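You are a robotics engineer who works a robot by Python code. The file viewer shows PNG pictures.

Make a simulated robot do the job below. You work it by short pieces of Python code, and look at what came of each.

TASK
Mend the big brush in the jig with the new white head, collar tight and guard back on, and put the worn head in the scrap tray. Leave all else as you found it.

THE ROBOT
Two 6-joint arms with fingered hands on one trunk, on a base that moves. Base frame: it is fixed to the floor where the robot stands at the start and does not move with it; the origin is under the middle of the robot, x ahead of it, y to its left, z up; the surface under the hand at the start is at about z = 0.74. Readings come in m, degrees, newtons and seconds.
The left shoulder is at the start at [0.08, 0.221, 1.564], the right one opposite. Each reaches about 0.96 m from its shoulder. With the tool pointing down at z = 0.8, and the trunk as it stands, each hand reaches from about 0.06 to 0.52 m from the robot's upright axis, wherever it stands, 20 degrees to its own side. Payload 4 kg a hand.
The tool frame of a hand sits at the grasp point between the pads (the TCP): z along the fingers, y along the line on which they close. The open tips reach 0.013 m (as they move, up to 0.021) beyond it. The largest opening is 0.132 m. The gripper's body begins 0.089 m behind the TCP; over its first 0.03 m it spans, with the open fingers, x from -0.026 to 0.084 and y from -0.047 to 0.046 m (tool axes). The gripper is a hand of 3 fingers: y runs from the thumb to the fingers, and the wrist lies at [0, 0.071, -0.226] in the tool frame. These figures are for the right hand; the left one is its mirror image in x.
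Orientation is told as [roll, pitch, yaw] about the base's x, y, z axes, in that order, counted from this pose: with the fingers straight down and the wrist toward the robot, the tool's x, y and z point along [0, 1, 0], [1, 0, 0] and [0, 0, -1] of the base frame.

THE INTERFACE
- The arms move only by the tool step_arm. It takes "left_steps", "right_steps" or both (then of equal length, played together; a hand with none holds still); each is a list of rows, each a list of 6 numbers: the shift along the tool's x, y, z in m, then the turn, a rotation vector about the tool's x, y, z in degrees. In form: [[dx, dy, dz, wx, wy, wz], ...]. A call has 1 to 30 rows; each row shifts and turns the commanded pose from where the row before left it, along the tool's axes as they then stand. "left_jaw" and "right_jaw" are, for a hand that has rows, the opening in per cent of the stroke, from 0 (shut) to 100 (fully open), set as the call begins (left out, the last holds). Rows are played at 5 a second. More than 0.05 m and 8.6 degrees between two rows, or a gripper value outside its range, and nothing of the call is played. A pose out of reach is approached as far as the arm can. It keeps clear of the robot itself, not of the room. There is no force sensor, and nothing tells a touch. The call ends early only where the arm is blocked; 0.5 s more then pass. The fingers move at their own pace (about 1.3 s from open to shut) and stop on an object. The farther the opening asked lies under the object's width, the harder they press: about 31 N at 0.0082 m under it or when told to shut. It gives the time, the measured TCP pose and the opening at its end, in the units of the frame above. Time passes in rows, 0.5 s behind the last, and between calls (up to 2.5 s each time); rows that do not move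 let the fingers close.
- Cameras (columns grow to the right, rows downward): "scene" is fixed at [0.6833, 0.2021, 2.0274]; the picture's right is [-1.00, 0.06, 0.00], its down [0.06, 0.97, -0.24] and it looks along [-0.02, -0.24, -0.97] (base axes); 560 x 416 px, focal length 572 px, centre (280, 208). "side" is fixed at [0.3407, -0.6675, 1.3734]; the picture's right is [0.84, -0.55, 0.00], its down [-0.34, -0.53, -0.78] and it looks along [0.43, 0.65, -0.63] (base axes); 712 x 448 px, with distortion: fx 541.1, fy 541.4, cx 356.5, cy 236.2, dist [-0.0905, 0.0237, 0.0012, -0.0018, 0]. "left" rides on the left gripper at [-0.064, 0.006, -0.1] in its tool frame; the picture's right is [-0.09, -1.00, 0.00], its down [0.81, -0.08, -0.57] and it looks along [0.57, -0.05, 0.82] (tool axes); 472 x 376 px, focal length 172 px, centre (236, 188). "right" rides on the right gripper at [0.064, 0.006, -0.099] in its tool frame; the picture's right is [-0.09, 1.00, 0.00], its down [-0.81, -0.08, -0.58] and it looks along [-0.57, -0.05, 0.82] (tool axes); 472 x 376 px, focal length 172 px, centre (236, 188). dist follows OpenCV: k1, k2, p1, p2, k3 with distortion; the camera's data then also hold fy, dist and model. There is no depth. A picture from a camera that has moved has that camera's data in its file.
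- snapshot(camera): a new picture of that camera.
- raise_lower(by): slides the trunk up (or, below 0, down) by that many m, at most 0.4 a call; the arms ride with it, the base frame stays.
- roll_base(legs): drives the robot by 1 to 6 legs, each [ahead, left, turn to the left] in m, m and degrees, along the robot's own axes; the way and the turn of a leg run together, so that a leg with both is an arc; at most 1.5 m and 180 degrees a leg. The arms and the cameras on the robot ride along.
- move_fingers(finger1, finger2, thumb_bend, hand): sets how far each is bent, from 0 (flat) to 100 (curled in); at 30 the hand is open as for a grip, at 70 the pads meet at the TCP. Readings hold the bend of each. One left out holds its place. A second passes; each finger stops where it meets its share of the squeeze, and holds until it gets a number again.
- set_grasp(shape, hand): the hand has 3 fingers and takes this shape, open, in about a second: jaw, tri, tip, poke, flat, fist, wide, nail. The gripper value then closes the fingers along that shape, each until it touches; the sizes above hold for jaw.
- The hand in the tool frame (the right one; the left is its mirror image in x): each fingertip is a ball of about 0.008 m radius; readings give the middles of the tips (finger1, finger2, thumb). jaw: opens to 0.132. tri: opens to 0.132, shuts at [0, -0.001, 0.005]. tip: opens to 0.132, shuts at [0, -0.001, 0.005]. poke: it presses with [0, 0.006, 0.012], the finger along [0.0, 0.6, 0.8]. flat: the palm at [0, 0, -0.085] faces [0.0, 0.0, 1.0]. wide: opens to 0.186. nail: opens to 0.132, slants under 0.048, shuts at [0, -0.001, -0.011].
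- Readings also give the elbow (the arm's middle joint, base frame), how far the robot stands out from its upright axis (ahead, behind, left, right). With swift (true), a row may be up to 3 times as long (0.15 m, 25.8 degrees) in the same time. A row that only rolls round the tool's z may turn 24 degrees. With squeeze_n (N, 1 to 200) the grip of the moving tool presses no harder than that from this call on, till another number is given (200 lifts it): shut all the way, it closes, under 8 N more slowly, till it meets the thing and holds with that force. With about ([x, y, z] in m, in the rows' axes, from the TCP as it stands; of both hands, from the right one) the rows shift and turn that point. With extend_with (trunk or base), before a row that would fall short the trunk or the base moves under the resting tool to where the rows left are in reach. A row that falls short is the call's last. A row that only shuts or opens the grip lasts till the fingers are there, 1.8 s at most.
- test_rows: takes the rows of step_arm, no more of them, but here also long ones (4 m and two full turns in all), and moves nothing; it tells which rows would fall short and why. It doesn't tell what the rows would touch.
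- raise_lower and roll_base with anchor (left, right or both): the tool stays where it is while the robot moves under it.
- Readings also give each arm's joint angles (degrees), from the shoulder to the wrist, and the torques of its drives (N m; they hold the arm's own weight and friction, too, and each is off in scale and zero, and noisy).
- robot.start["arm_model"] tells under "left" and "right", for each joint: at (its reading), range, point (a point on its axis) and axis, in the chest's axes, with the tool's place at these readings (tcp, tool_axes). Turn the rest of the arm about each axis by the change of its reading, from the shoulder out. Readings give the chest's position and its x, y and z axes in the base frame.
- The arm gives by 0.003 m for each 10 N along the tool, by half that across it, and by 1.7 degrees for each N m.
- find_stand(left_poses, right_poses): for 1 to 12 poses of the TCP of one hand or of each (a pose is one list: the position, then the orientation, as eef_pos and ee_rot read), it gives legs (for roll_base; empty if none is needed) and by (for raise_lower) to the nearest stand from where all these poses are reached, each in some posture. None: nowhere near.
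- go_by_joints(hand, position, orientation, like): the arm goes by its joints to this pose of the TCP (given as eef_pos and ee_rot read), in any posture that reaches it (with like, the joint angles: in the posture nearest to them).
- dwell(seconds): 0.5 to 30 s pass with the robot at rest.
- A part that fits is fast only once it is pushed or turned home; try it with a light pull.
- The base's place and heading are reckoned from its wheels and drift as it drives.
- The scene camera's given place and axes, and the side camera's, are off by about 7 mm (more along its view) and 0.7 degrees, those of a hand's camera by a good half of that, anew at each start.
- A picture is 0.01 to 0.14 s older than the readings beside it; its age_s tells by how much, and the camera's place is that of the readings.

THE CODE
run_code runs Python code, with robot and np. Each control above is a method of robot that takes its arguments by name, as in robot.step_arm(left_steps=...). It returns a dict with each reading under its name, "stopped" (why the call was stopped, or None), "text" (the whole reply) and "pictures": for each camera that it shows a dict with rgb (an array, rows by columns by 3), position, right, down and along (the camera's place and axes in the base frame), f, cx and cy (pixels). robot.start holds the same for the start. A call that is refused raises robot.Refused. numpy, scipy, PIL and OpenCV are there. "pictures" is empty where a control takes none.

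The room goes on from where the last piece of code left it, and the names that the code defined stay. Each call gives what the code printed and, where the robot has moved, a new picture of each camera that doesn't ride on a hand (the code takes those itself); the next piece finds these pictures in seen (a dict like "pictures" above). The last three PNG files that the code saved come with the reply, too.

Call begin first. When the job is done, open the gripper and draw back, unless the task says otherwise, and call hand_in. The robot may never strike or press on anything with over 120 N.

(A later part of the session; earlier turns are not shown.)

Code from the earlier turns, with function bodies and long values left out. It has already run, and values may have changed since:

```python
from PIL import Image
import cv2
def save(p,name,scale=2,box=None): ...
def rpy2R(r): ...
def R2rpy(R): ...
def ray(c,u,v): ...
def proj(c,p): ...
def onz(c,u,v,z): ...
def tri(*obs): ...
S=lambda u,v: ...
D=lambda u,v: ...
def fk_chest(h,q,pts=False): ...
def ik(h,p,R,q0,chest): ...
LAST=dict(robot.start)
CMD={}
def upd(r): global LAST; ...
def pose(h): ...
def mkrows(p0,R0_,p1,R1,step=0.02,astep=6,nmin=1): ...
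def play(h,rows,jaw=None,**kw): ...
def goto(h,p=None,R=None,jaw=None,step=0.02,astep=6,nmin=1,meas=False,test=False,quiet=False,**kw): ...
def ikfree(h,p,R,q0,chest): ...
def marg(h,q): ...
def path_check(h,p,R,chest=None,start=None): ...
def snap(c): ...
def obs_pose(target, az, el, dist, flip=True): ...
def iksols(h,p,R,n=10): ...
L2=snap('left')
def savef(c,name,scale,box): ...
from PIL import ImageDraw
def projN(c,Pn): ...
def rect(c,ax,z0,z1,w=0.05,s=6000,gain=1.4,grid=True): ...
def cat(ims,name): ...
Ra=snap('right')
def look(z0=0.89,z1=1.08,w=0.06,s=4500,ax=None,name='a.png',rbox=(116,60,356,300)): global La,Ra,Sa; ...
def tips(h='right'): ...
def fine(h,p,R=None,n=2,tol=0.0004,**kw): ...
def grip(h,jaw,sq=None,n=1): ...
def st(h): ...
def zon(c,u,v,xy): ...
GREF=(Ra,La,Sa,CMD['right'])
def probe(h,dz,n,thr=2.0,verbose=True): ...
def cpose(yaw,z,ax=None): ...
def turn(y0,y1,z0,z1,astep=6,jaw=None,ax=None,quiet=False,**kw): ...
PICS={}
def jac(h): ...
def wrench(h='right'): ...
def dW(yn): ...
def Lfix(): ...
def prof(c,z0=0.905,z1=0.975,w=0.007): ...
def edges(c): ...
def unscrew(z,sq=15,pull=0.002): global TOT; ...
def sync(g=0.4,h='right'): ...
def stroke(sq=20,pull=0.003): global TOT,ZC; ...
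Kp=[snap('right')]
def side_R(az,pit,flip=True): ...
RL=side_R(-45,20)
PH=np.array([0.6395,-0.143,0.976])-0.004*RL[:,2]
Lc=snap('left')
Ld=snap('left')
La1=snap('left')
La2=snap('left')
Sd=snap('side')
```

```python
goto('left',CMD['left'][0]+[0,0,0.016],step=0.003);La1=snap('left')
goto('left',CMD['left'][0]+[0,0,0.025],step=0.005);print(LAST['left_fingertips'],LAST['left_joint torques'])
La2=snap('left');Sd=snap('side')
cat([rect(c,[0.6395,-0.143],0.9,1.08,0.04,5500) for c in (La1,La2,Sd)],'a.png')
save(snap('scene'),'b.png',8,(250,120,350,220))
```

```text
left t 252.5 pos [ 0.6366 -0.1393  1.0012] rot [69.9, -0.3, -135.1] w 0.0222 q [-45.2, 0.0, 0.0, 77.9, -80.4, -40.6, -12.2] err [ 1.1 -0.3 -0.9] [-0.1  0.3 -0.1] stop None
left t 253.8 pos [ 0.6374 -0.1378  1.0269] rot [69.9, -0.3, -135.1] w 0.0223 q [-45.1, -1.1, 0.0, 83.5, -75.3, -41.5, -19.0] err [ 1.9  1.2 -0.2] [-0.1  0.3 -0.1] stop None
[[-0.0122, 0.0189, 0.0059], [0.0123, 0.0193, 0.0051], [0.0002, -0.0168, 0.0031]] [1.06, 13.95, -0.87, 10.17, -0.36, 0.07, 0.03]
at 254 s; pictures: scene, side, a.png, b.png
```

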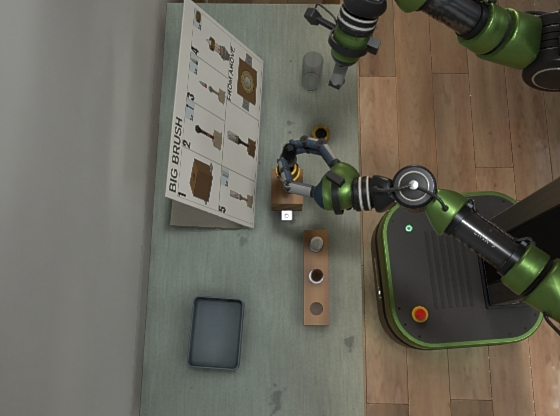

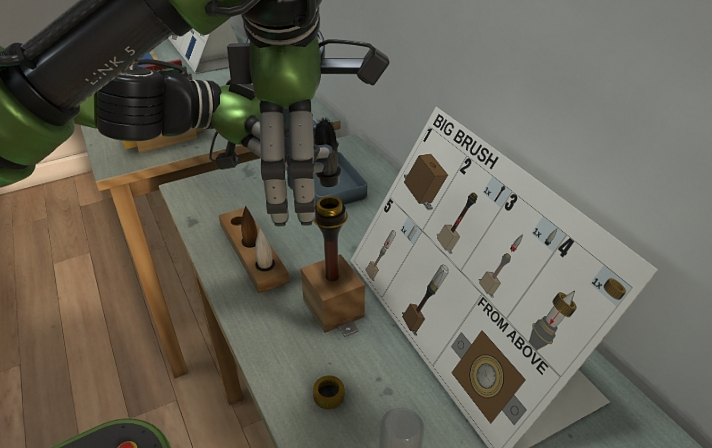

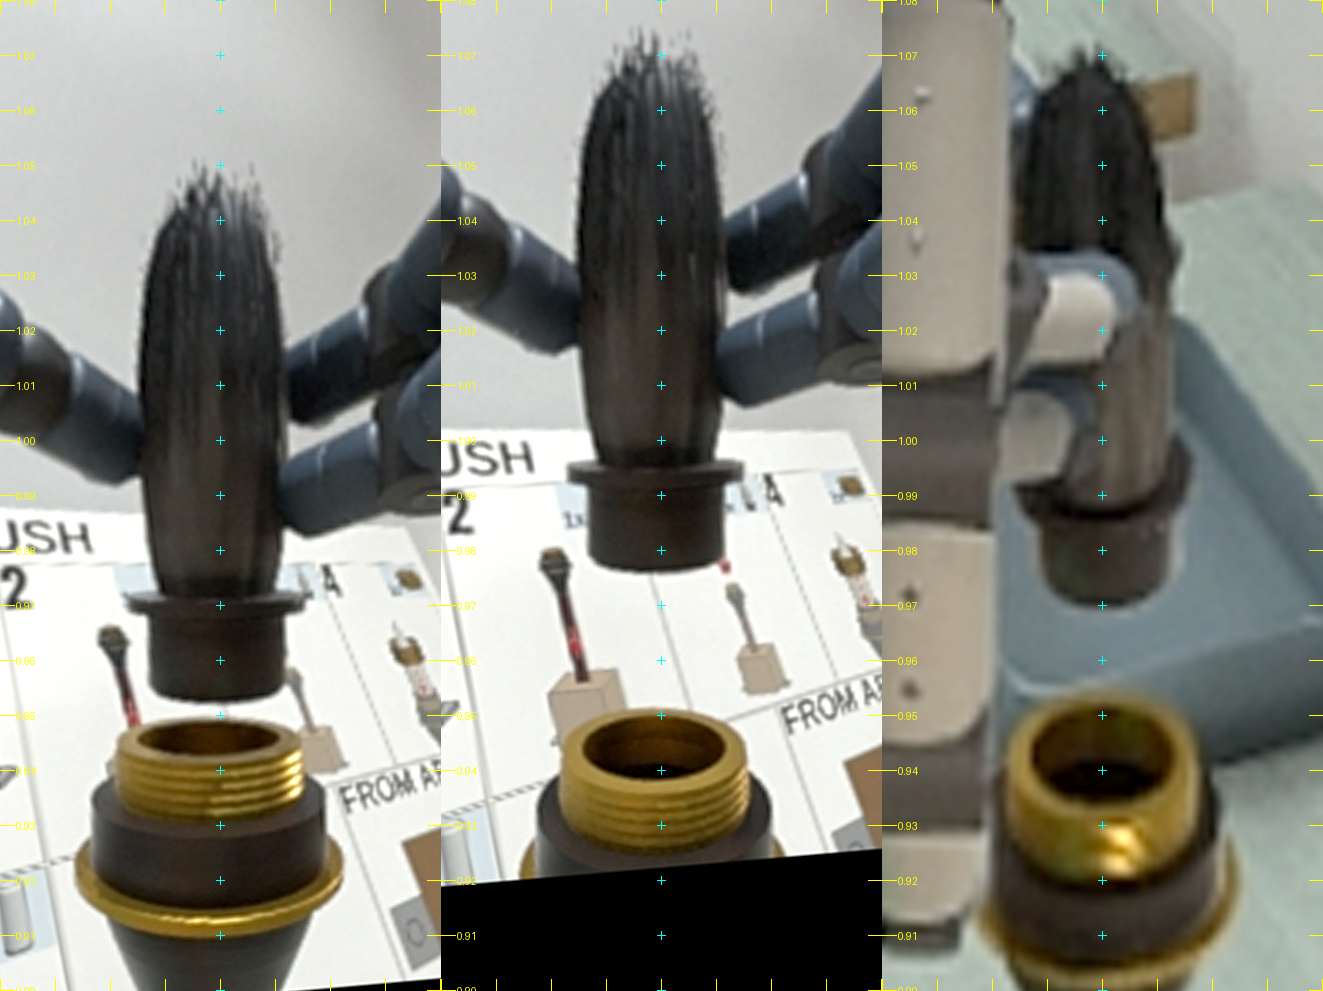

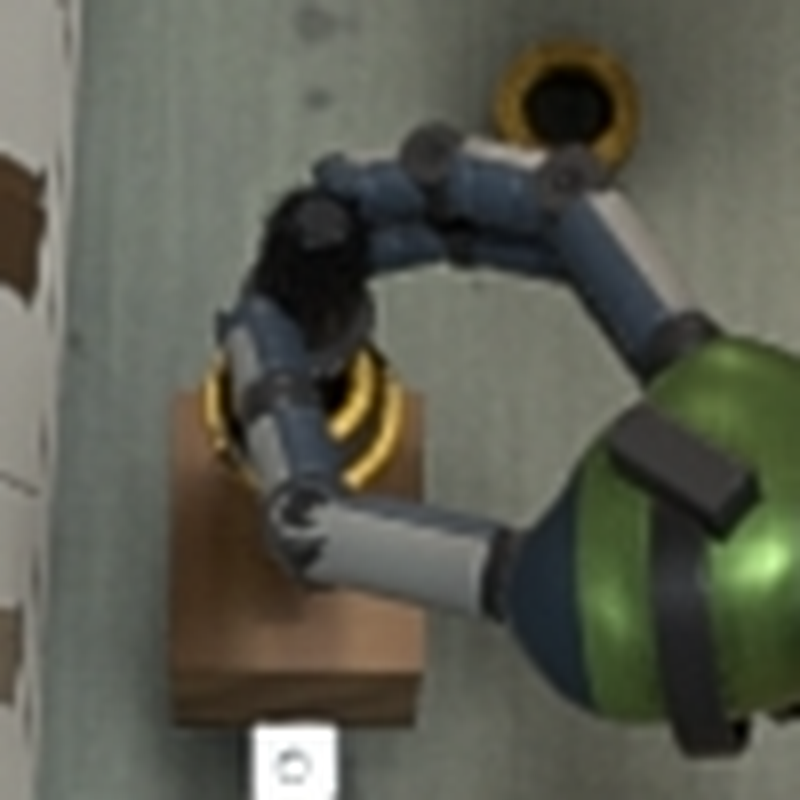

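```python
goto('left',[0.58,0.06,1.0],side_R(-45,35),step=0.015)
print(LAST['left_fingertips'])
hT=np.array([0.94,0,-0.34]);hT/=np.linalg.norm(hT)
def layR(haz,phi,el=0):
    hh=np.array([np.cos(np.radians(haz)),np.sin(np.radians(haz)),0])
    f=np.array([-hh[1],hh[0],0]);f=f if f[0]>0 else -f
    n=f*np.cos(np.radians(phi))-np.array([0,0,1.])*np.sin(np.radians(phi))
    h2=hh*np.cos(np.radians(el))+np.array([0,0,1.])*np.sin(np.radians(el));n=n-(n@h2)*h2;n/=np.linalg.norm(n)
    z=hT[2]*h2+hT[0]*n;x=hT[0]*h2-hT[2]*n
    return np.c_[x,np.cross(z,x),z]
for dz in (-0.18,-0.25):
  ch=np.array(LAST['chest position'])+[0,0,dz]
  for haz in (-60,-80,-100,-120,80,100):
    for phi in (60,75):
        R=layR(haz,phi,5)
        print(dz,haz,phi,np.round(R2rpy(R)),[np.round(q).tolist() for q in iksols('left',np.array([0.815,0.16,0.765]),R,5)])
```

```text
left t 257.1 pos [0.5794 0.0586 1.0017] rot [55.0, -0.3, -135.1] w 0.0223 q [-20.0, -21.6, 0.0, 106.0, -41.3, -28.3, -66.8] err [-0.6 -1.4  1.7] [-0.2  0.2 -0.1] stop None
[[-0.0122, 0.0189, 0.0059], [0.0123, 0.0193, 0.0051], [0.0002, -0.0168, 0.0031]]
-0.18 -60 60 [ -14.   30. -147.] []
-0.18 -60 75 [ -15.   15. -149.] []
-0.18 -80 60 [ -14.   30. -167.] [[-18.0, 26.0, 0.0, 46.0, 97.0, 39.0, 84.0], [-18.0, 26.0, 0.0, 46.0, -83.0, -39.0, -96.0]]
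-0.18 -80 75 [ -15.   15. -169.] [[-15.0, 31.0, 0.0, 43.0, 124.0, 40.0, 56.0], [-15.0, 31.0, 0.0, 43.0, -56.0, -40.0, -124.0]]
-0.18 -100 60 [-14.  30. 173.] [[-12.0, 18.0, 0.0, 58.0, -71.0, -16.0, -117.0], [-12.0, 18.0, 0.0, 58.0, 109.0, 16.0, 63.0]]
-0.18 -100 75 [-15.  15. 171.] [[-11.0, 24.0, 0.0, 55.0, 150.0, 27.0, 20.0], [-11.0, 24.0, 0.0, 55.0, -30.0, -27.0, -160.0]]
-0.18 -120 60 [-14.  30. 153.] [[-4.0, 16.0, 0.0, 60.0, 63.0, -12.0, 101.0], [-4.0, 16.0, 0.0, 60.0, -117.0, 12.0, -79.0]]
-0.18 -120 75 [-15.  15. 151.] [[-6.0, 22.0, 0.0, 59.0, 18.0, -25.0, 141.0], [-6.0, 22.0, 0.0, 59.0, -162.0, 25.0, -39.0]]
-0.18 80 60 [-14. -30. -13.] []
-0.18 80 75 [-15. -15. -11.] []
-0.18 100 60 [-14. -30.   7.] [[-1.0, 39.0, 0.0, 35.0, 12.0, -84.0, -2.0]]
-0.18 100 75 [-15. -15.   9.] []
-0.25 -60 60 [ -14.   30. -147.] [[-21.0, 33.0, 0.0, 47.0, -74.0, -63.0, -100.0], [-21.0, 33.0, 0.0, 47.0, 106.0, 63.0, 80.0]]
-0.25 -60 75 [ -15.   15. -149.] [[-17.0, 37.0, 0.0, 46.0, 124.0, 63.0, 63.0], [-17.0, 37.0, 0.0, 46.0, -56.0, -63.0, -117.0]]
-0.25 -80 60 [ -14.   30. -167.] [[-18.0, 21.0, 0.0, 65.0, -66.0, -44.0, -118.0], [-18.0, 21.0, 0.0, 65.0, 114.0, 44.0, 62.0]]
-0.25 -80 75 [ -15.   15. -169.] [[-15.0, 27.0, 0.0, 62.0, 135.0, 50.0, 40.0], [-15.0, 27.0, 0.0, 62.0, -45.0, -50.0, -140.0]]
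-0.25 -100 60 [-14.  30. 173.] [[-12.0, 15.0, 0.0, 74.0, 140.0, 24.0, 30.0], [-12.0, 15.0, 0.0, 74.0, -40.0, -24.0, -150.0]]
-0.25 -100 75 [-15.  15. 171.] [[-11.0, 22.0, 0.0, 71.0, 159.0, 39.0, 9.0], [-11.0, 22.0, 0.0, 71.0, -21.0, -39.0, -171.0]]
-0.25 -120 60 [-14.  30. 153.] [[-4.0, 13.0, 0.0, 77.0, 31.0, -22.0, 134.0], [-4.0, 13.0, 0.0, 77.0, -149.0, 22.0, -46.0]]
-0.25 -120 75 [-15.  15. 151.] [[-6.0, 20.0, 0.0, 74.0, 13.0, -38.0, 148.0]]
-0.25 80 60 [-14. -30. -13.] [[0.0, 39.0, 0.0, 47.0, 8.0, -99.0, -21.0]]
-0.25 80 75 [-15. -15. -11.] []
-0.25 100 60 [-14. -30.   7.] [[-1.0, 34.0, 0.0, 56.0, 12.0, -99.0, 1.0]]
-0.25 100 75 [-15. -15.   9.] [[-0.0, 53.0, 0.0, 21.0, 15.0, -98.0, 1.0]]
at 257 s; pictures: scene, side
```

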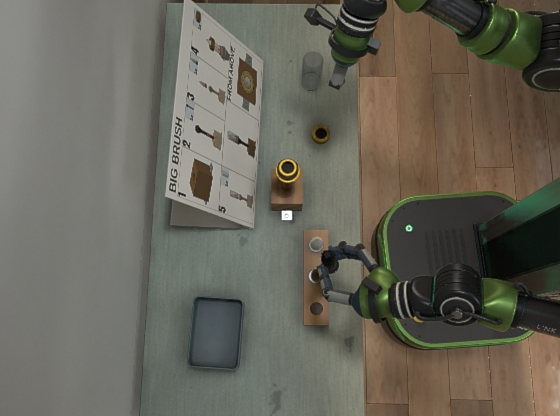

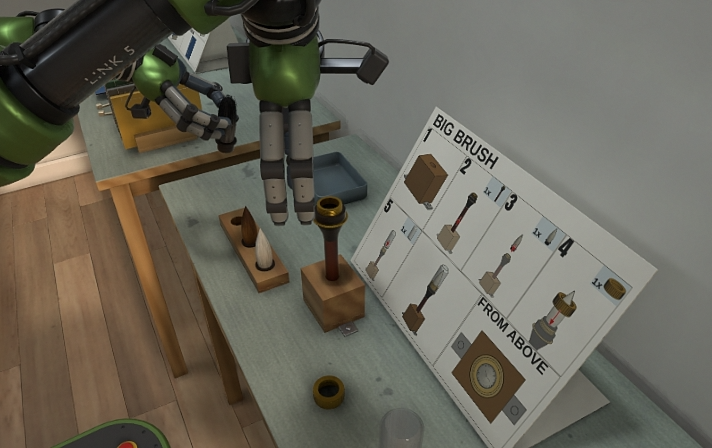

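```python
RT=layR(-85,83,8);print(R2rpy(RT))
ch=np.array(LAST['chest position'])+[0,0,-0.28]
print([np.round(q).tolist() for q in iksols('left',np.array([0.815,0.16,0.765]),RT,6)])
path_check('left',[0.72,0.17,1.17],RT)
path_check('right',[0.40,-0.33,1.12],[0,-25,-120])
path_check('right',[0.42,-0.33,1.14],[15,-20,-120])
```

```text
[ -11.8247    6.999  -174.0114]
[[-12.0, 29.0, 0.0, 67.0, 153.0, 55.0, 22.0], [-12.0, 29.0, 0.0, 67.0, -27.0, -55.0, -158.0]]
left margins [41, 37, 34, 32, 32, 29, 19, 11, 2] [ -13.   19.    0.  104.  -23.  -81. -170.]
right margins [6, 4, 2, 1, 0, -1, -3, -4, -5] [  19.  -13.    0.  138.   17. -121.  110.]
right margins [6, 5, 4, 4, 4, 4, 4, 4, 1] [  20.  -19.    0.  145.   19. -109.  101.]
at 257 s; pictures: none, as the robot has not moved
```

```python
RT1=layR(-78,75,15)
path_check('left',[0.72,0.17,1.13],RT1)
goto('left',[0.72,0.17,1.13],RT1,step=0.012,astep=4);print(LAST['left_fingertips'])
def trunk(by):
    z0=LAST['chest position'][2]
    r=upd(robot.raise_lower(by=by))
    for h in ('left','right'):
        CMD[h]=(CMD[h][0]+[0,0,by],CMD[h][1]);st(h)
    print(LAST['chest position'],z0)
trunk(-0.28)
path_check('left',[0.812,0.162,0.81],RT)
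goto('left',[0.812,0.162,0.81],RT,step=0.01,astep=4);print(LAST['left_fingertips'])
Lt=snap('left');save(Lt,'a.png',2.5)
save(snap('scene'),'b.png',5,(160,250,320,400));save(snap('side'),'c.png',6,(260,90,420,220))
```

```text
left margins [41, 38, 36, 34, 34, 35, 33, 25, 18] [ -14.   12.    0.  104.  -29.  -70. -153.]
left t 261.3 pos [0.7227 0.1714 1.1279] rot [-4.3, 14.7, -163.9] w 0.0218 q [-13.4, 11.9, 0.0, 105.5, -28.8, -69.8, -153.6] err [ 2.7  1.4 -2.1] [-0.1  0.2 -0. ] stop None
[[-0.0119, 0.0186, 0.0054], [0.0119, 0.0175, 0.0045], [0.0006, -0.0175, 0.0035]]
left t 265.3 pos [0.7204 0.1713 0.8498] rot [-4.3, 14.8, -163.9] w 0.0208 q [-13.4, 12.0, 0.0, 105.6, -28.7, -69.9, -153.6] err [ 0.4  1.3 -0.2] [-0.1  0.1 -0. ] stop None
right t 265.3 pos [ 0.5197 -0.2876  0.8081] rot [0.1, -10.0, -120.1] w 0.055 q [15.8, -2.6, 0.0, 122.4, 30.6, -108.6, 117.1] err [-0.3  2.4 -1.9] [-0.  -0.1 -0.1] stop None
[0.1006, 0.0006, 1.2838] 1.564
left margins [18, 17, 16, 14, 13, 12, 11, 10, 9] [ -12.   29.    0.   75.  -25.  -62. -162.]
left t 268.0 pos [0.8136 0.1641 0.808 ] rot [-11.5, 6.9, -174.0] w 0.0208 q [-11.7, 28.4, 0.0, 76.1, -24.5, -62.5, -162.8] err [ 1.6  2.1 -2. ] [-0.3  0.1 -0. ] stop None
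[[-0.0124, 0.0187, 0.0047], [0.0112, 0.0178, 0.0055], [0.0006, -0.0175, 0.0035]]
at 268 s; pictures: scene, side, a.png, b.png, c.png
```

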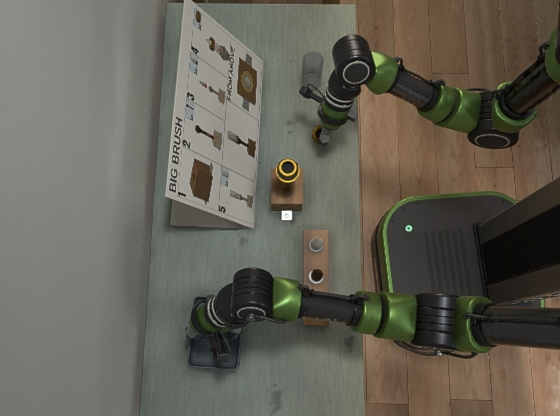

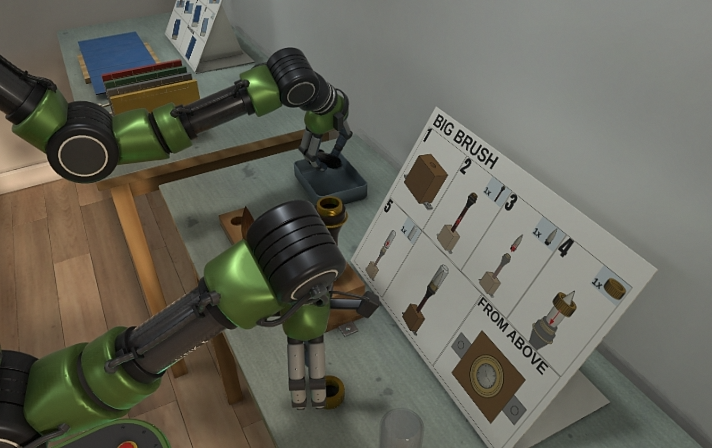

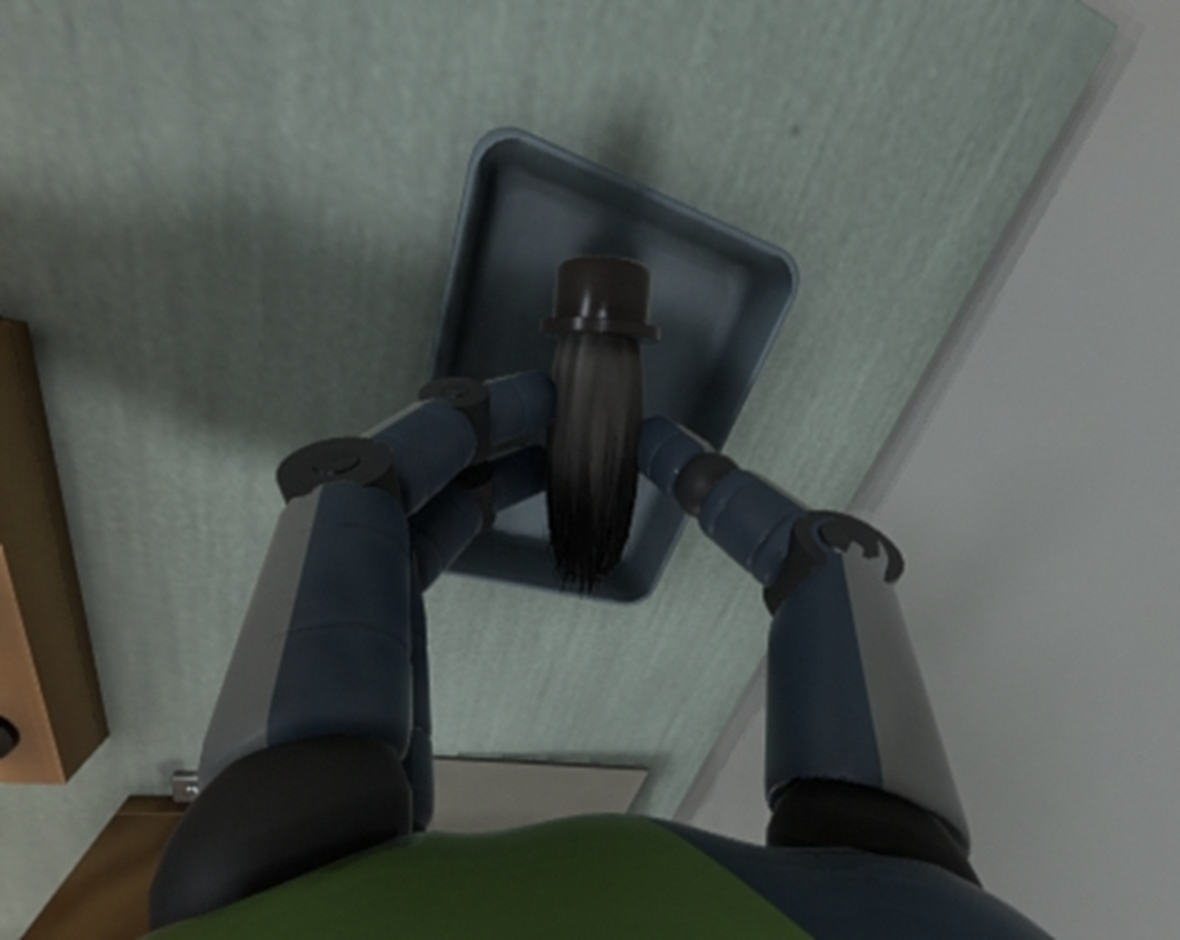

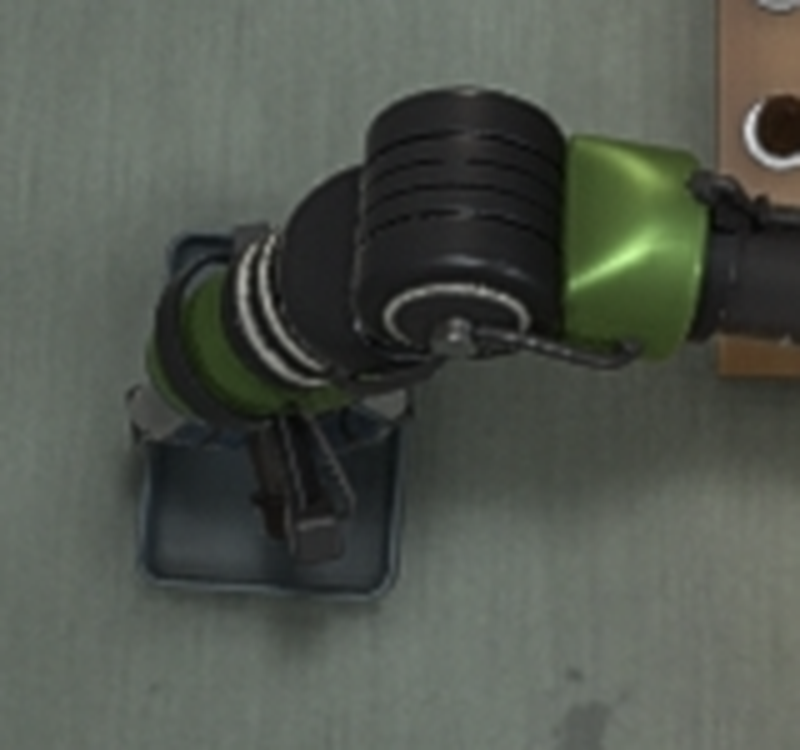

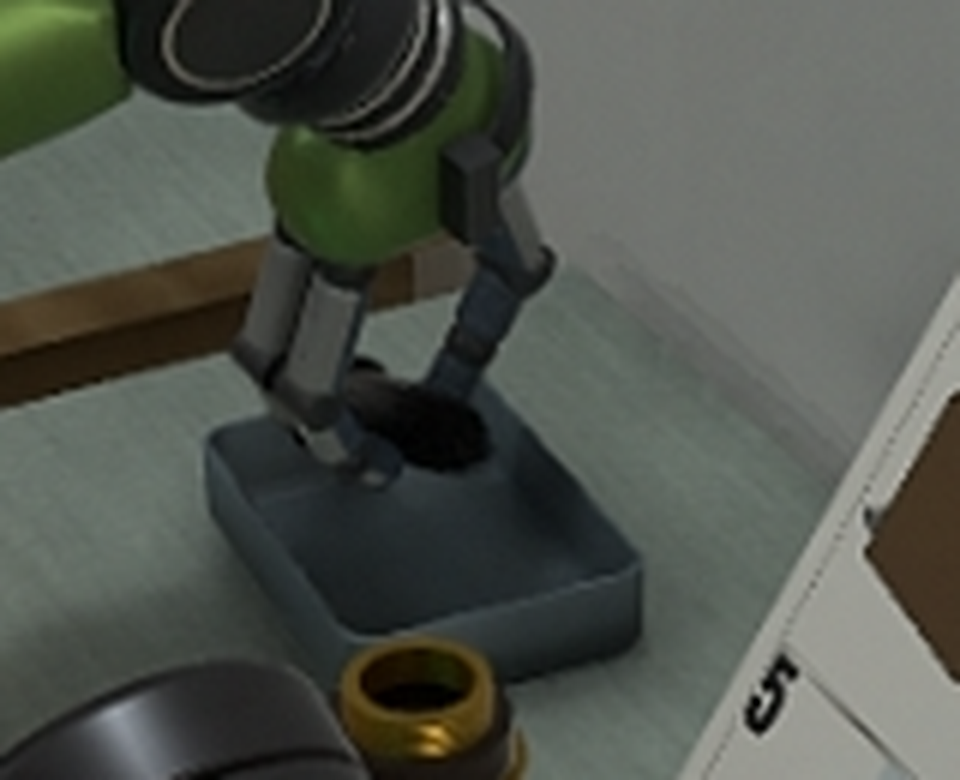

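```python
cs=np.array([onz(Lt,u/2.5,v/2.5,0.767) for u,v in ((483,112),(808,262),(645,607))]);print(cs,(cs[0]+cs[2])/2)
c=(cs[0]+cs[2])/2
goto('left',[c[0]+0.004,c[1],0.80],step=0.008)
goto('left',[c[0]+0.004,c[1],0.775],step=0.005)
probe('left',-0.002,6,thr=1.3)
Lt=snap('left');save(Lt,'a.png',2.5);save(snap('side'),'c.png',6,(260,90,420,220))
```

```text
[[0.7731 0.2427 0.767 ]
 [0.8829 0.2273 0.767 ]
 [0.8633 0.076  0.767 ]] [0.8182 0.1594 0.767 ]
left t 268.7 pos [0.8237 0.1608 0.7993] rot [-11.5, 6.9, -173.9] w 0.0208 q [-11.8, 30.0, 0.0, 72.0, -25.1, -60.3, -161.5] err [ 1.5  1.4 -0.7] [-0.3  0.1  0.1] stop None
left t 270.2 pos [0.8232 0.1607 0.7726] rot [-11.5, 6.9, -173.9] w 0.0208 q [-11.8, 29.9, 0.0, 67.7, -26.4, -56.3, -159.2] err [ 1.   1.3 -2.4] [-0.3  0.1  0.1] stop None
z 0.7730 meas [0.8232 0.1606 0.7712] tq [ 0.45 28.47 -0.71 10.06 -0.39  0.71 -0.12] w 0.0208
z 0.7710 meas [0.8239 0.1608 0.7688] tq [ 1.04 27.9  -0.8   8.5  -0.3   0.62 -0.09] w 0.0208
z 0.7690 meas [0.8238 0.1605 0.7692] tq [ 1.43 25.7  -0.84  7.4  -0.16  0.31 -0.06] w 0.0208
at 272 s; pictures: scene, side, a.png, c.png
```

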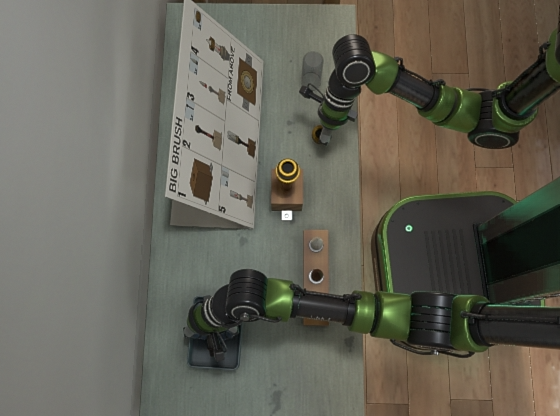

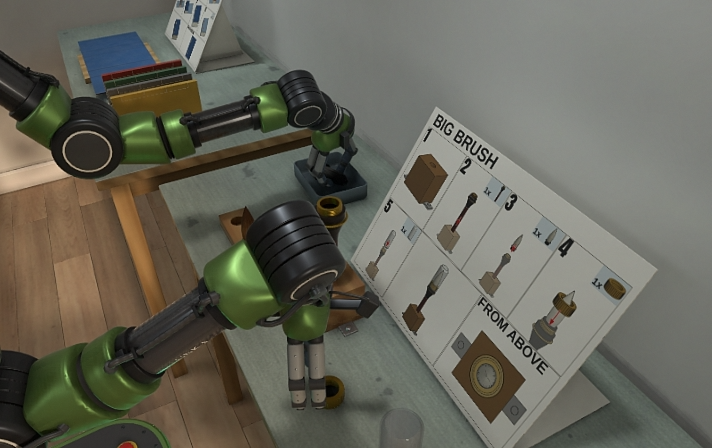

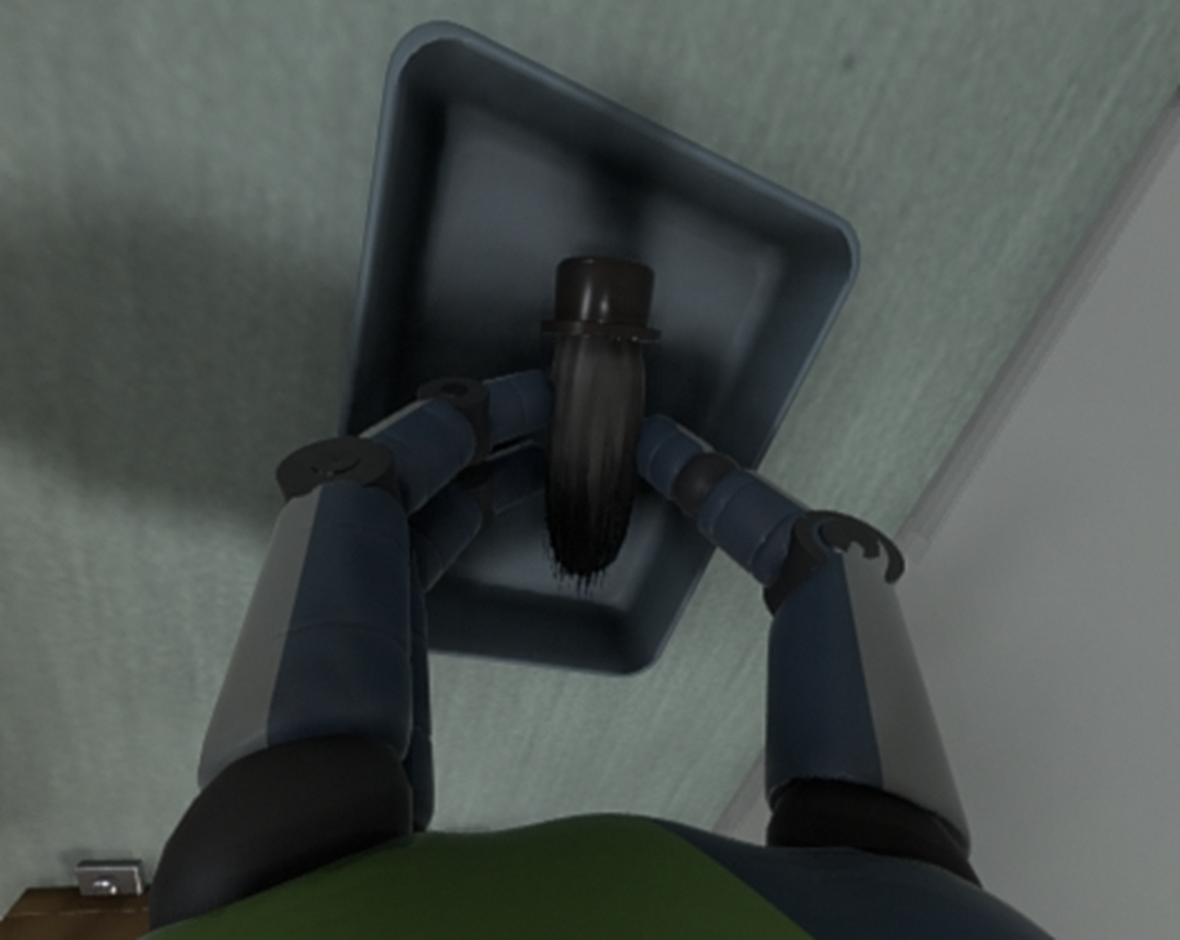

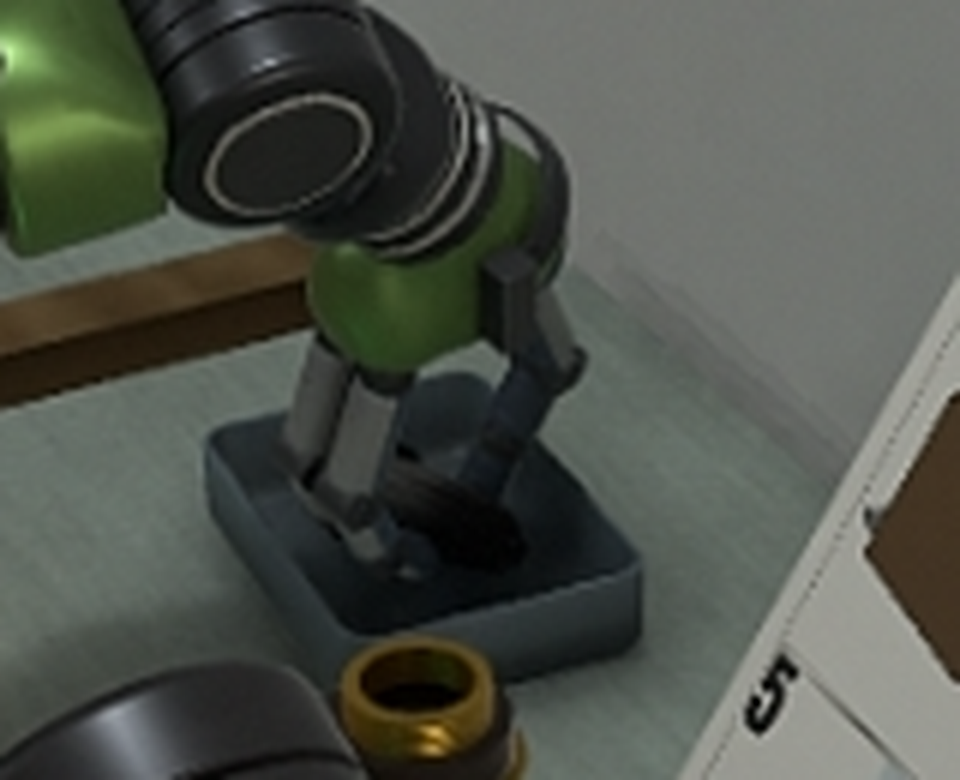

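```python
goto('left',CMD['left'][0]+[0,0,0.0015],quiet=True)
grip('left',30)
goto('left',CMD['left'][0]+[0,0,0.07],step=0.008)
Lt=snap('left');save(Lt,'a.png',2)
goto('left',[0.72,0.17,0.87],RT1,step=0.015)
trunk(0.28)
save(snap('scene'),'b.png',5,(160,250,320,400))
```

```text
left t 273.3 pos [0.8239 0.1619 0.7692] rot [-11.6, 6.9, -173.9] w 0.04 q [-11.7, 29.8, 0.0, 67.0, -26.5, -55.6, -158.9] err [ 1.7  2.5 -1.3] [-0.2  0.1  0.1] stop None
left t 275.8 pos [0.8235 0.1618 0.8408] rot [-11.6, 7.0, -174.0] w 0.04 q [-11.9, 31.0, 0.0, 77.1, -23.9, -65.9, -164.3] err [1.3 2.4 0.3] [-0.2 -0.  -0. ] stop None
left t 277.9 pos [0.7205 0.1688 0.8698] rot [-4.4, 14.6, -163.9] w 0.04 q [-13.6, 13.4, 0.0, 107.3, -28.4, -73.1, -155.0] err [ 0.5 -1.2 -0.2] [-0.1  0.4  0. ] stop None
left t 281.9 pos [0.7226 0.1684 1.1489] rot [-4.3, 14.6, -163.7] w 0.04 q [-13.7, 13.6, 0.0, 107.3, -28.5, -73.4, -154.9] err [ 2.6 -1.6 -1.1] [-0.1  0.3  0.2] stop None
right t 281.9 pos [ 0.5219 -0.2867  1.0868] rot [0.1, -10.0, -120.1] w 0.055 q [15.8, -2.5, 0.0, 122.3, 30.6, -108.7, 117.2] err [ 1.9  3.3 -3.2] [-0.  -0.1 -0.1] stop None
[0.1011, -0.0006, 1.5605] 1.2843
at 282 s; pictures: scene, side, a.png, b.png
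```

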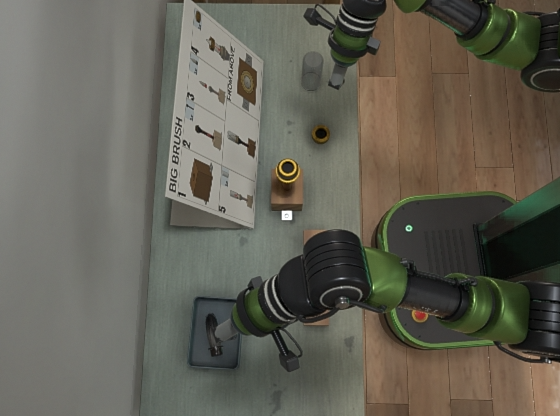

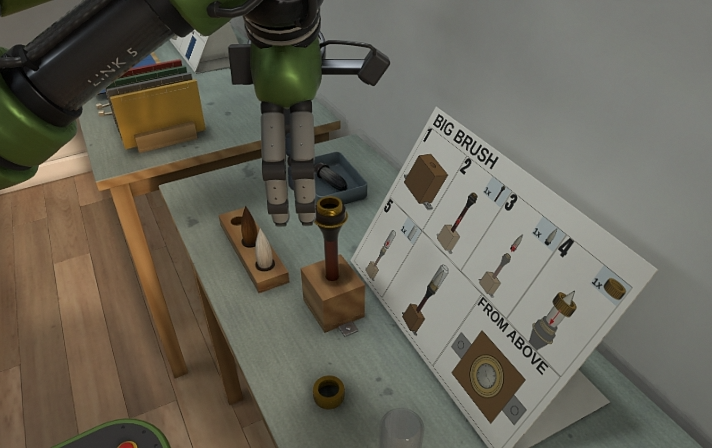

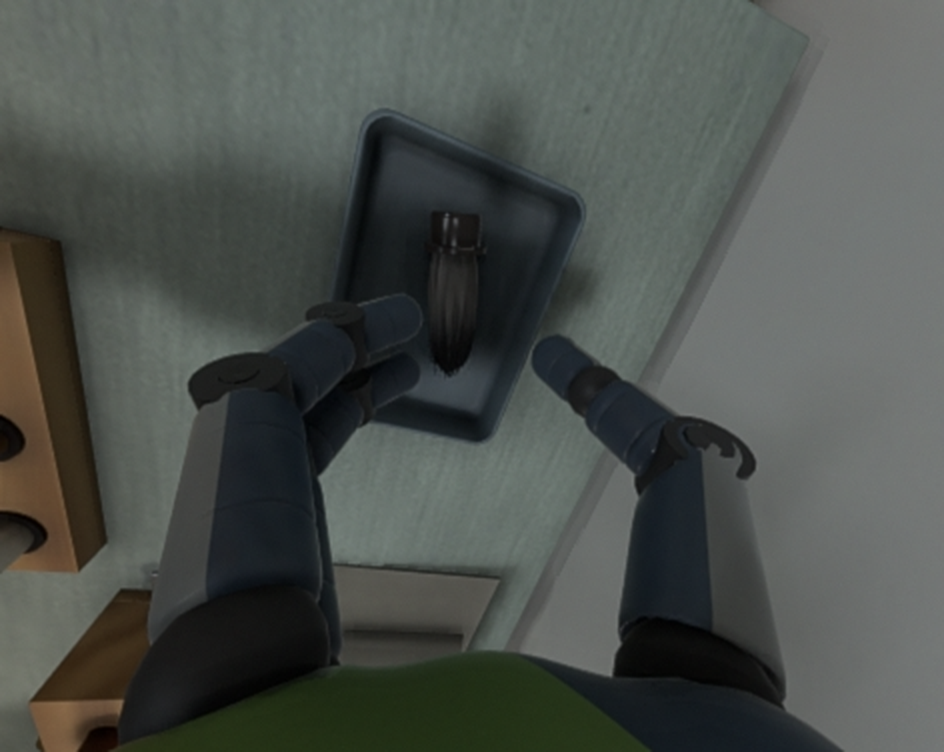

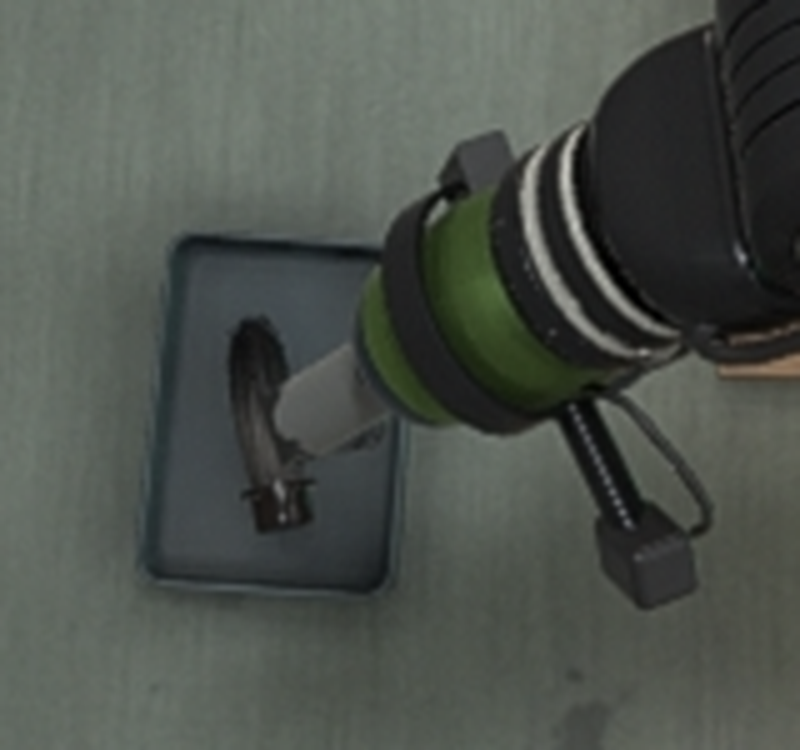

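```python
WH=np.array([0.583,-0.013])
p,R=obs_pose([*WH,0.82],-65,25,0.36,True);print(p,R2rpy(R))
path_check('left',[0.55,0.19,1.0],side_R(-62,50))
goto('left',[0.55,0.19,1.0],side_R(-62,50),jaw=100)
path_check('left',p,R)
for yaw in (-45,-60,-120,-135,-150): path_check('right',[*WH,0.785],[0,0,yaw])
```

```text
[0.4951 0.1897 0.9175] [  30.    0. -155.]
left margins [16, 19, 21, 23, 24, 23, 21, 16, 8] [  15.  -20.    0.  112.   28.  -45. -164.]
left t 284.9 pos [0.5497 0.191  0.9969] rot [40.0, -0.5, -151.8] w 0.1307 q [14.8, -20.1, 0.0, 112.2, 28.3, -44.3, -162.9] err [-0.3  1.  -3.1] [-0.2  0.4  0.2] stop None
left margins [8, 7, 6, 6, 5, 4, 4, 4, 4] [  11.  -25.    0.  105.   22.  -36. -168.]
right margins [5, 9, 12, 15, 18, 21, 25, 30, None] [-19.  35.   0.  12.  38. -71.  44.]
right margins [5, 10, 14, 18, 22, 26, 31, 36, None] [-18.  34.   0.  12.  44. -64.  52.]
right margins [5, 14, 23, 32, 40, 49, 51, 53, 48] [-22.  12.   0.  50.  42. -37. 113.]
right margins [5, 15, 25, 35, 43, 40, 37, 34, 34] [-24.  10.   0.  53.  29. -28. 137.]
right margins [5, 16, 27, 38, 35, 28, 21, 11, 0] [-27.   9.   0.  54.   6. -23. 172.]
at 285 s; pictures: scene, side
```

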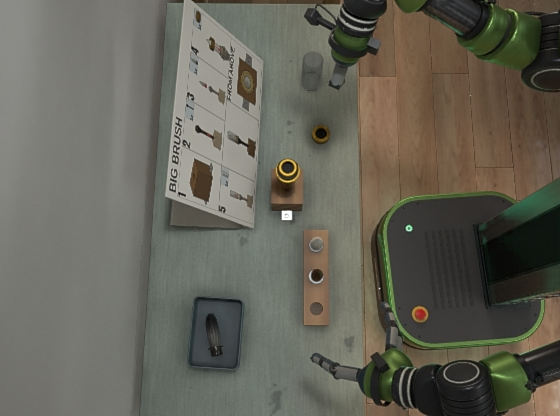

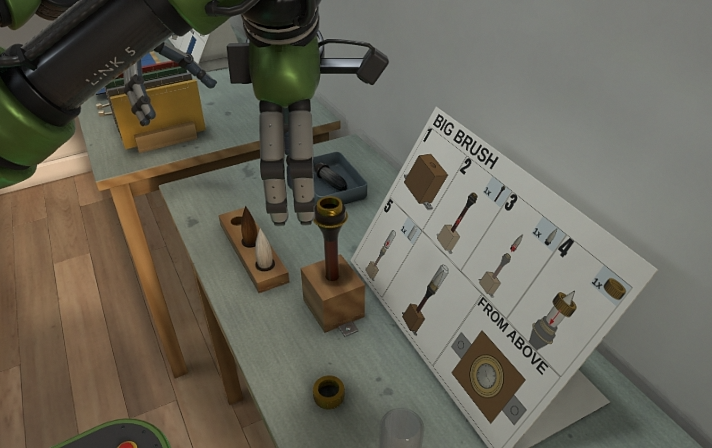

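```python
p,R=obs_pose([*WH,0.81],-50,20,0.32,True);path_check('left',p,R);goto('left',p,R)
sync(0.7)
goto('right',[0.60,-0.2,1.05],[0,0,-135],jaw=36);sync(0.3)
goto('right',*cpose(-135,1.01));sync(0.3)
goto('right',*cpose(-135,0.98),step=0.006)
def camT(h='right'):
    al=np.array([-0.57,-0.05,0.82]);
    return None
# nominal camera in tool frame from readings
c=snap('right');pm,Rm=pose('right')
CT=dict(position=Rm.T@(c['position']-pm),right=Rm.T@c['right'],down=Rm.T@c['down'],along=Rm.T@c['along'],f=c['f'],cx=c['cx'],cy=c['cy']);print(CT)
def plan(c,zt,w=0.03,s=10000,circ=(),cen=(0,0),gain=1.3):
    xs=np.arange(w,-w,-1/s);ys=np.arange(-w,w,1/s)
    Pn=np.stack(np.broadcast_arrays(xs[:,None],ys[None,:],zt),-1)
    u,v=projN(CT,Pn)
    im=cv2.remap(c['rgb'],(u-0.5).astype(np.float32),(v-0.5).astype(np.float32),cv2.INTER_CUBIC)
    im=Image.fromarray(np.clip(255*(im/255.)**0.7*gain,0,255).astype(np.uint8));d=ImageDraw.Draw(im)
    for t in np.arange(-0.02,0.021,0.01):
        d.line([(t+w)*s,w*s-5,(t+w)*s,w*s+5],fill=(0,255,255));d.line([w*s-5,(w-t)*s,w*s+5,(w-t)*s],fill=(0,255,255))
    X,Y=(cen[1]+w)*s,(w-cen[0])*s
    for r in circ: d.ellipse([X-r*s,Y-r*s,X+r*s,Y+r*s],outline=(255,0,255))
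    return im
SK=c
cat([plan(Kp[0],-0.0035,circ=(0.0205,0.0135)),plan(SK,0.035,circ=(0.013,0.0165)),plan(PICS[-120],-0.004,circ=(0.0205,0.0135))],'a.png')
```

```text
left margins [8, 11, 15, 20, 27, 37, 37, 36, 36] [-11. -30.   0.  98. -35. -23. -88.]
left t 287.2 pos [0.4645 0.1361 0.8755] rot [35.3, -0.5, -140.0] w 0.1307 q [-11.7, -29.9, 0.0, 98.7, -35.4, -23.1, -87.8] err [-0.4 -1.   1.3] [-0.6  0.2  0. ] stop None
right t 289.8 pos [ 0.5994 -0.1985  1.048 ] rot [0.1, -0.4, -135.0] w 0.0474 q [4.3, 0.0, 0.0, 111.2, 29.1, -83.6, 134.6] err [-0.6  1.5 -2. ] [-0.4  0.2  0. ] stop None
right t 291.2 pos [ 0.6399 -0.1398  1.0087] rot [-0.1, -0.1, -135.0] w 0.0474 q [-4.3, 4.8, 0.0, 98.7, 26.0, -72.9, 138.5] err [-0.9  2.1 -1.3] [-0.   0.1 -0. ] stop None
right t 292.5 pos [ 0.641  -0.1408  0.9802] rot [-0.1, -0.1, -135.0] w 0.0474 q [-4.0, 4.6, 0.0, 94.2, 26.9, -68.8, 135.9] err [0.2 1.1 0.2] [-0.   0.1 -0. ] stop None
{'position': array([ 0.0636,  0.0075, -0.0992]), 'right': array([-0.0911,  0.9959,  0.0003]), 'down': array([-0.8145, -0.0743, -0.5754]), 'along': array([-0.573 , -0.0527,  0.8179]), 'f': 171.6, 'cx': 236.0, 'cy': 188.0}
at 293 s; pictures: scene, side, a.png
```

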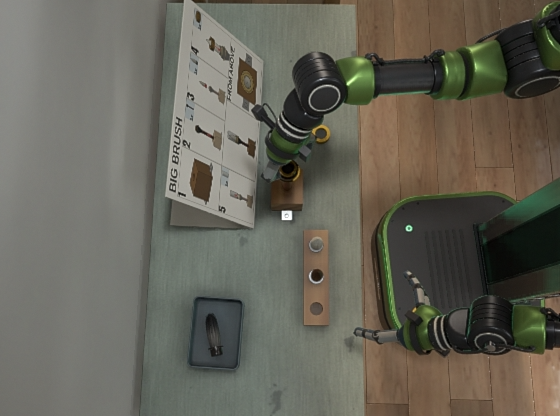

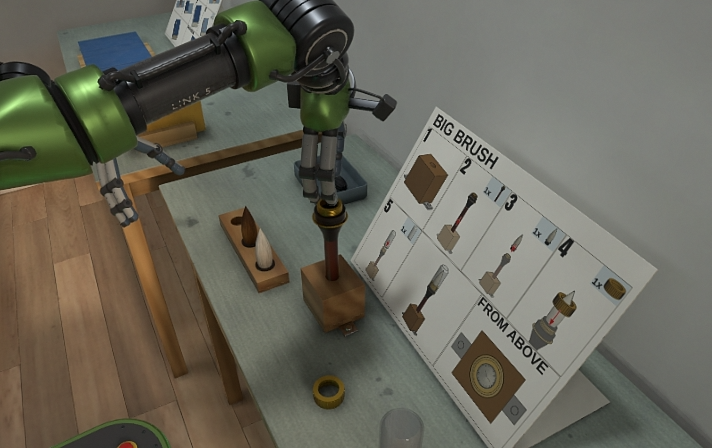

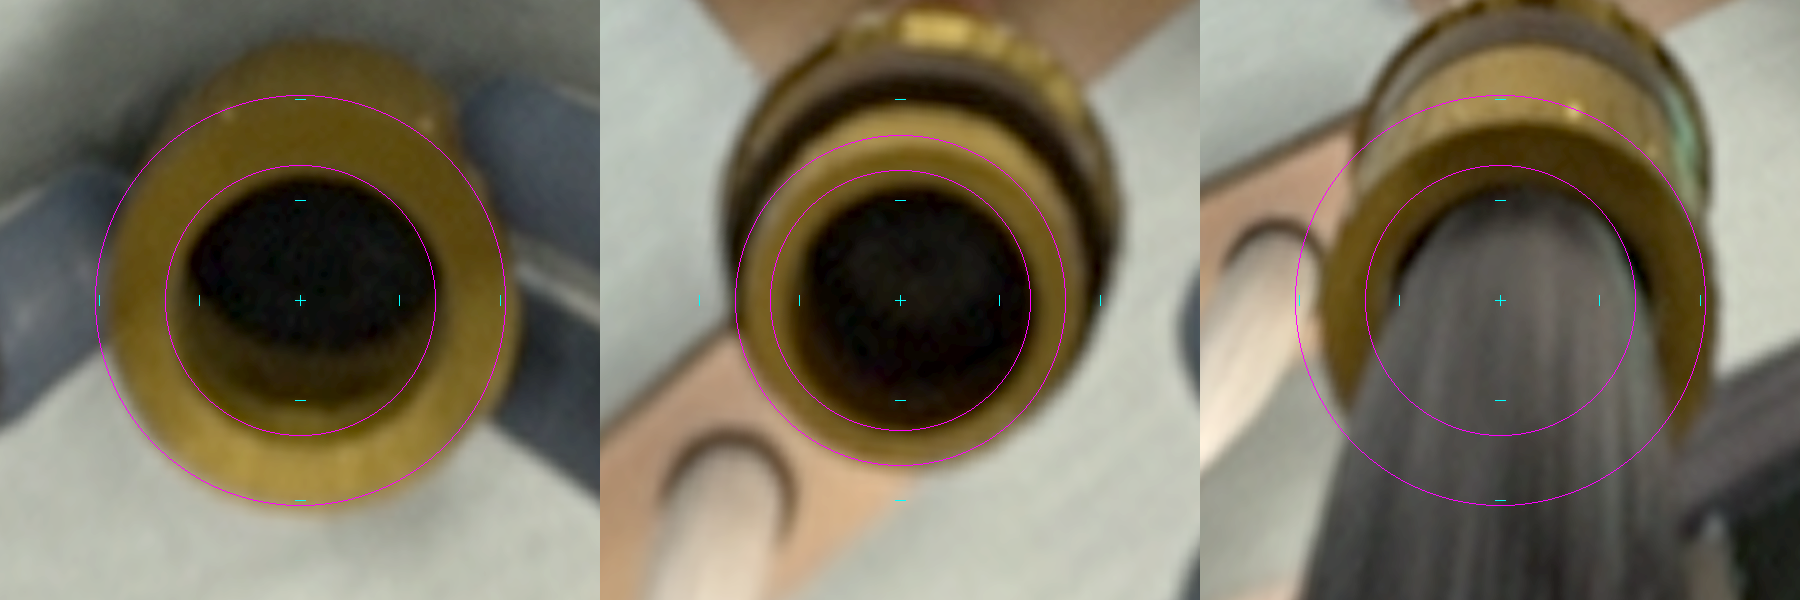

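```python
SOCK=CMD['right']
goto('right',*cpose(-135,1.0),quiet=True)
goto('right',*cpose(-135,1.0,WH))
goto('right',*cpose(-135,0.86,WH),step=0.012)
look(0.73,0.92,0.06,4000,ax=WH)
cat([plan(Ra,0.86-0.762,circ=(0.016,),cen=(-0.0012,0.0016)),plan(Ra,0.86-0.841,circ=(0.002,),cen=(-0.0012,0.0016))],'b.png')
```

```text
right t 295.3 pos [ 0.5847 -0.0086  0.9991] rot [0.1, -0.1, -135.1] w 0.0474 q [-24.4, 1.5, 0.0, 101.1, 14.3, -65.2, 157.8] err [ 0.4  3.1 -0.9] [-0.1  0.  -0.1] stop None
right t 298.0 pos [ 0.5835 -0.0116  0.8604] rot [0.0, 0.0, -135.1] w 0.0474 q [-24.2, 3.5, 0.0, 75.3, 19.8, -42.4, 148.9] err [-0.8  0.1  0.4] [ 0.   0.  -0.1] stop None
at 298 s; pictures: scene, side, a.png, b.png
```

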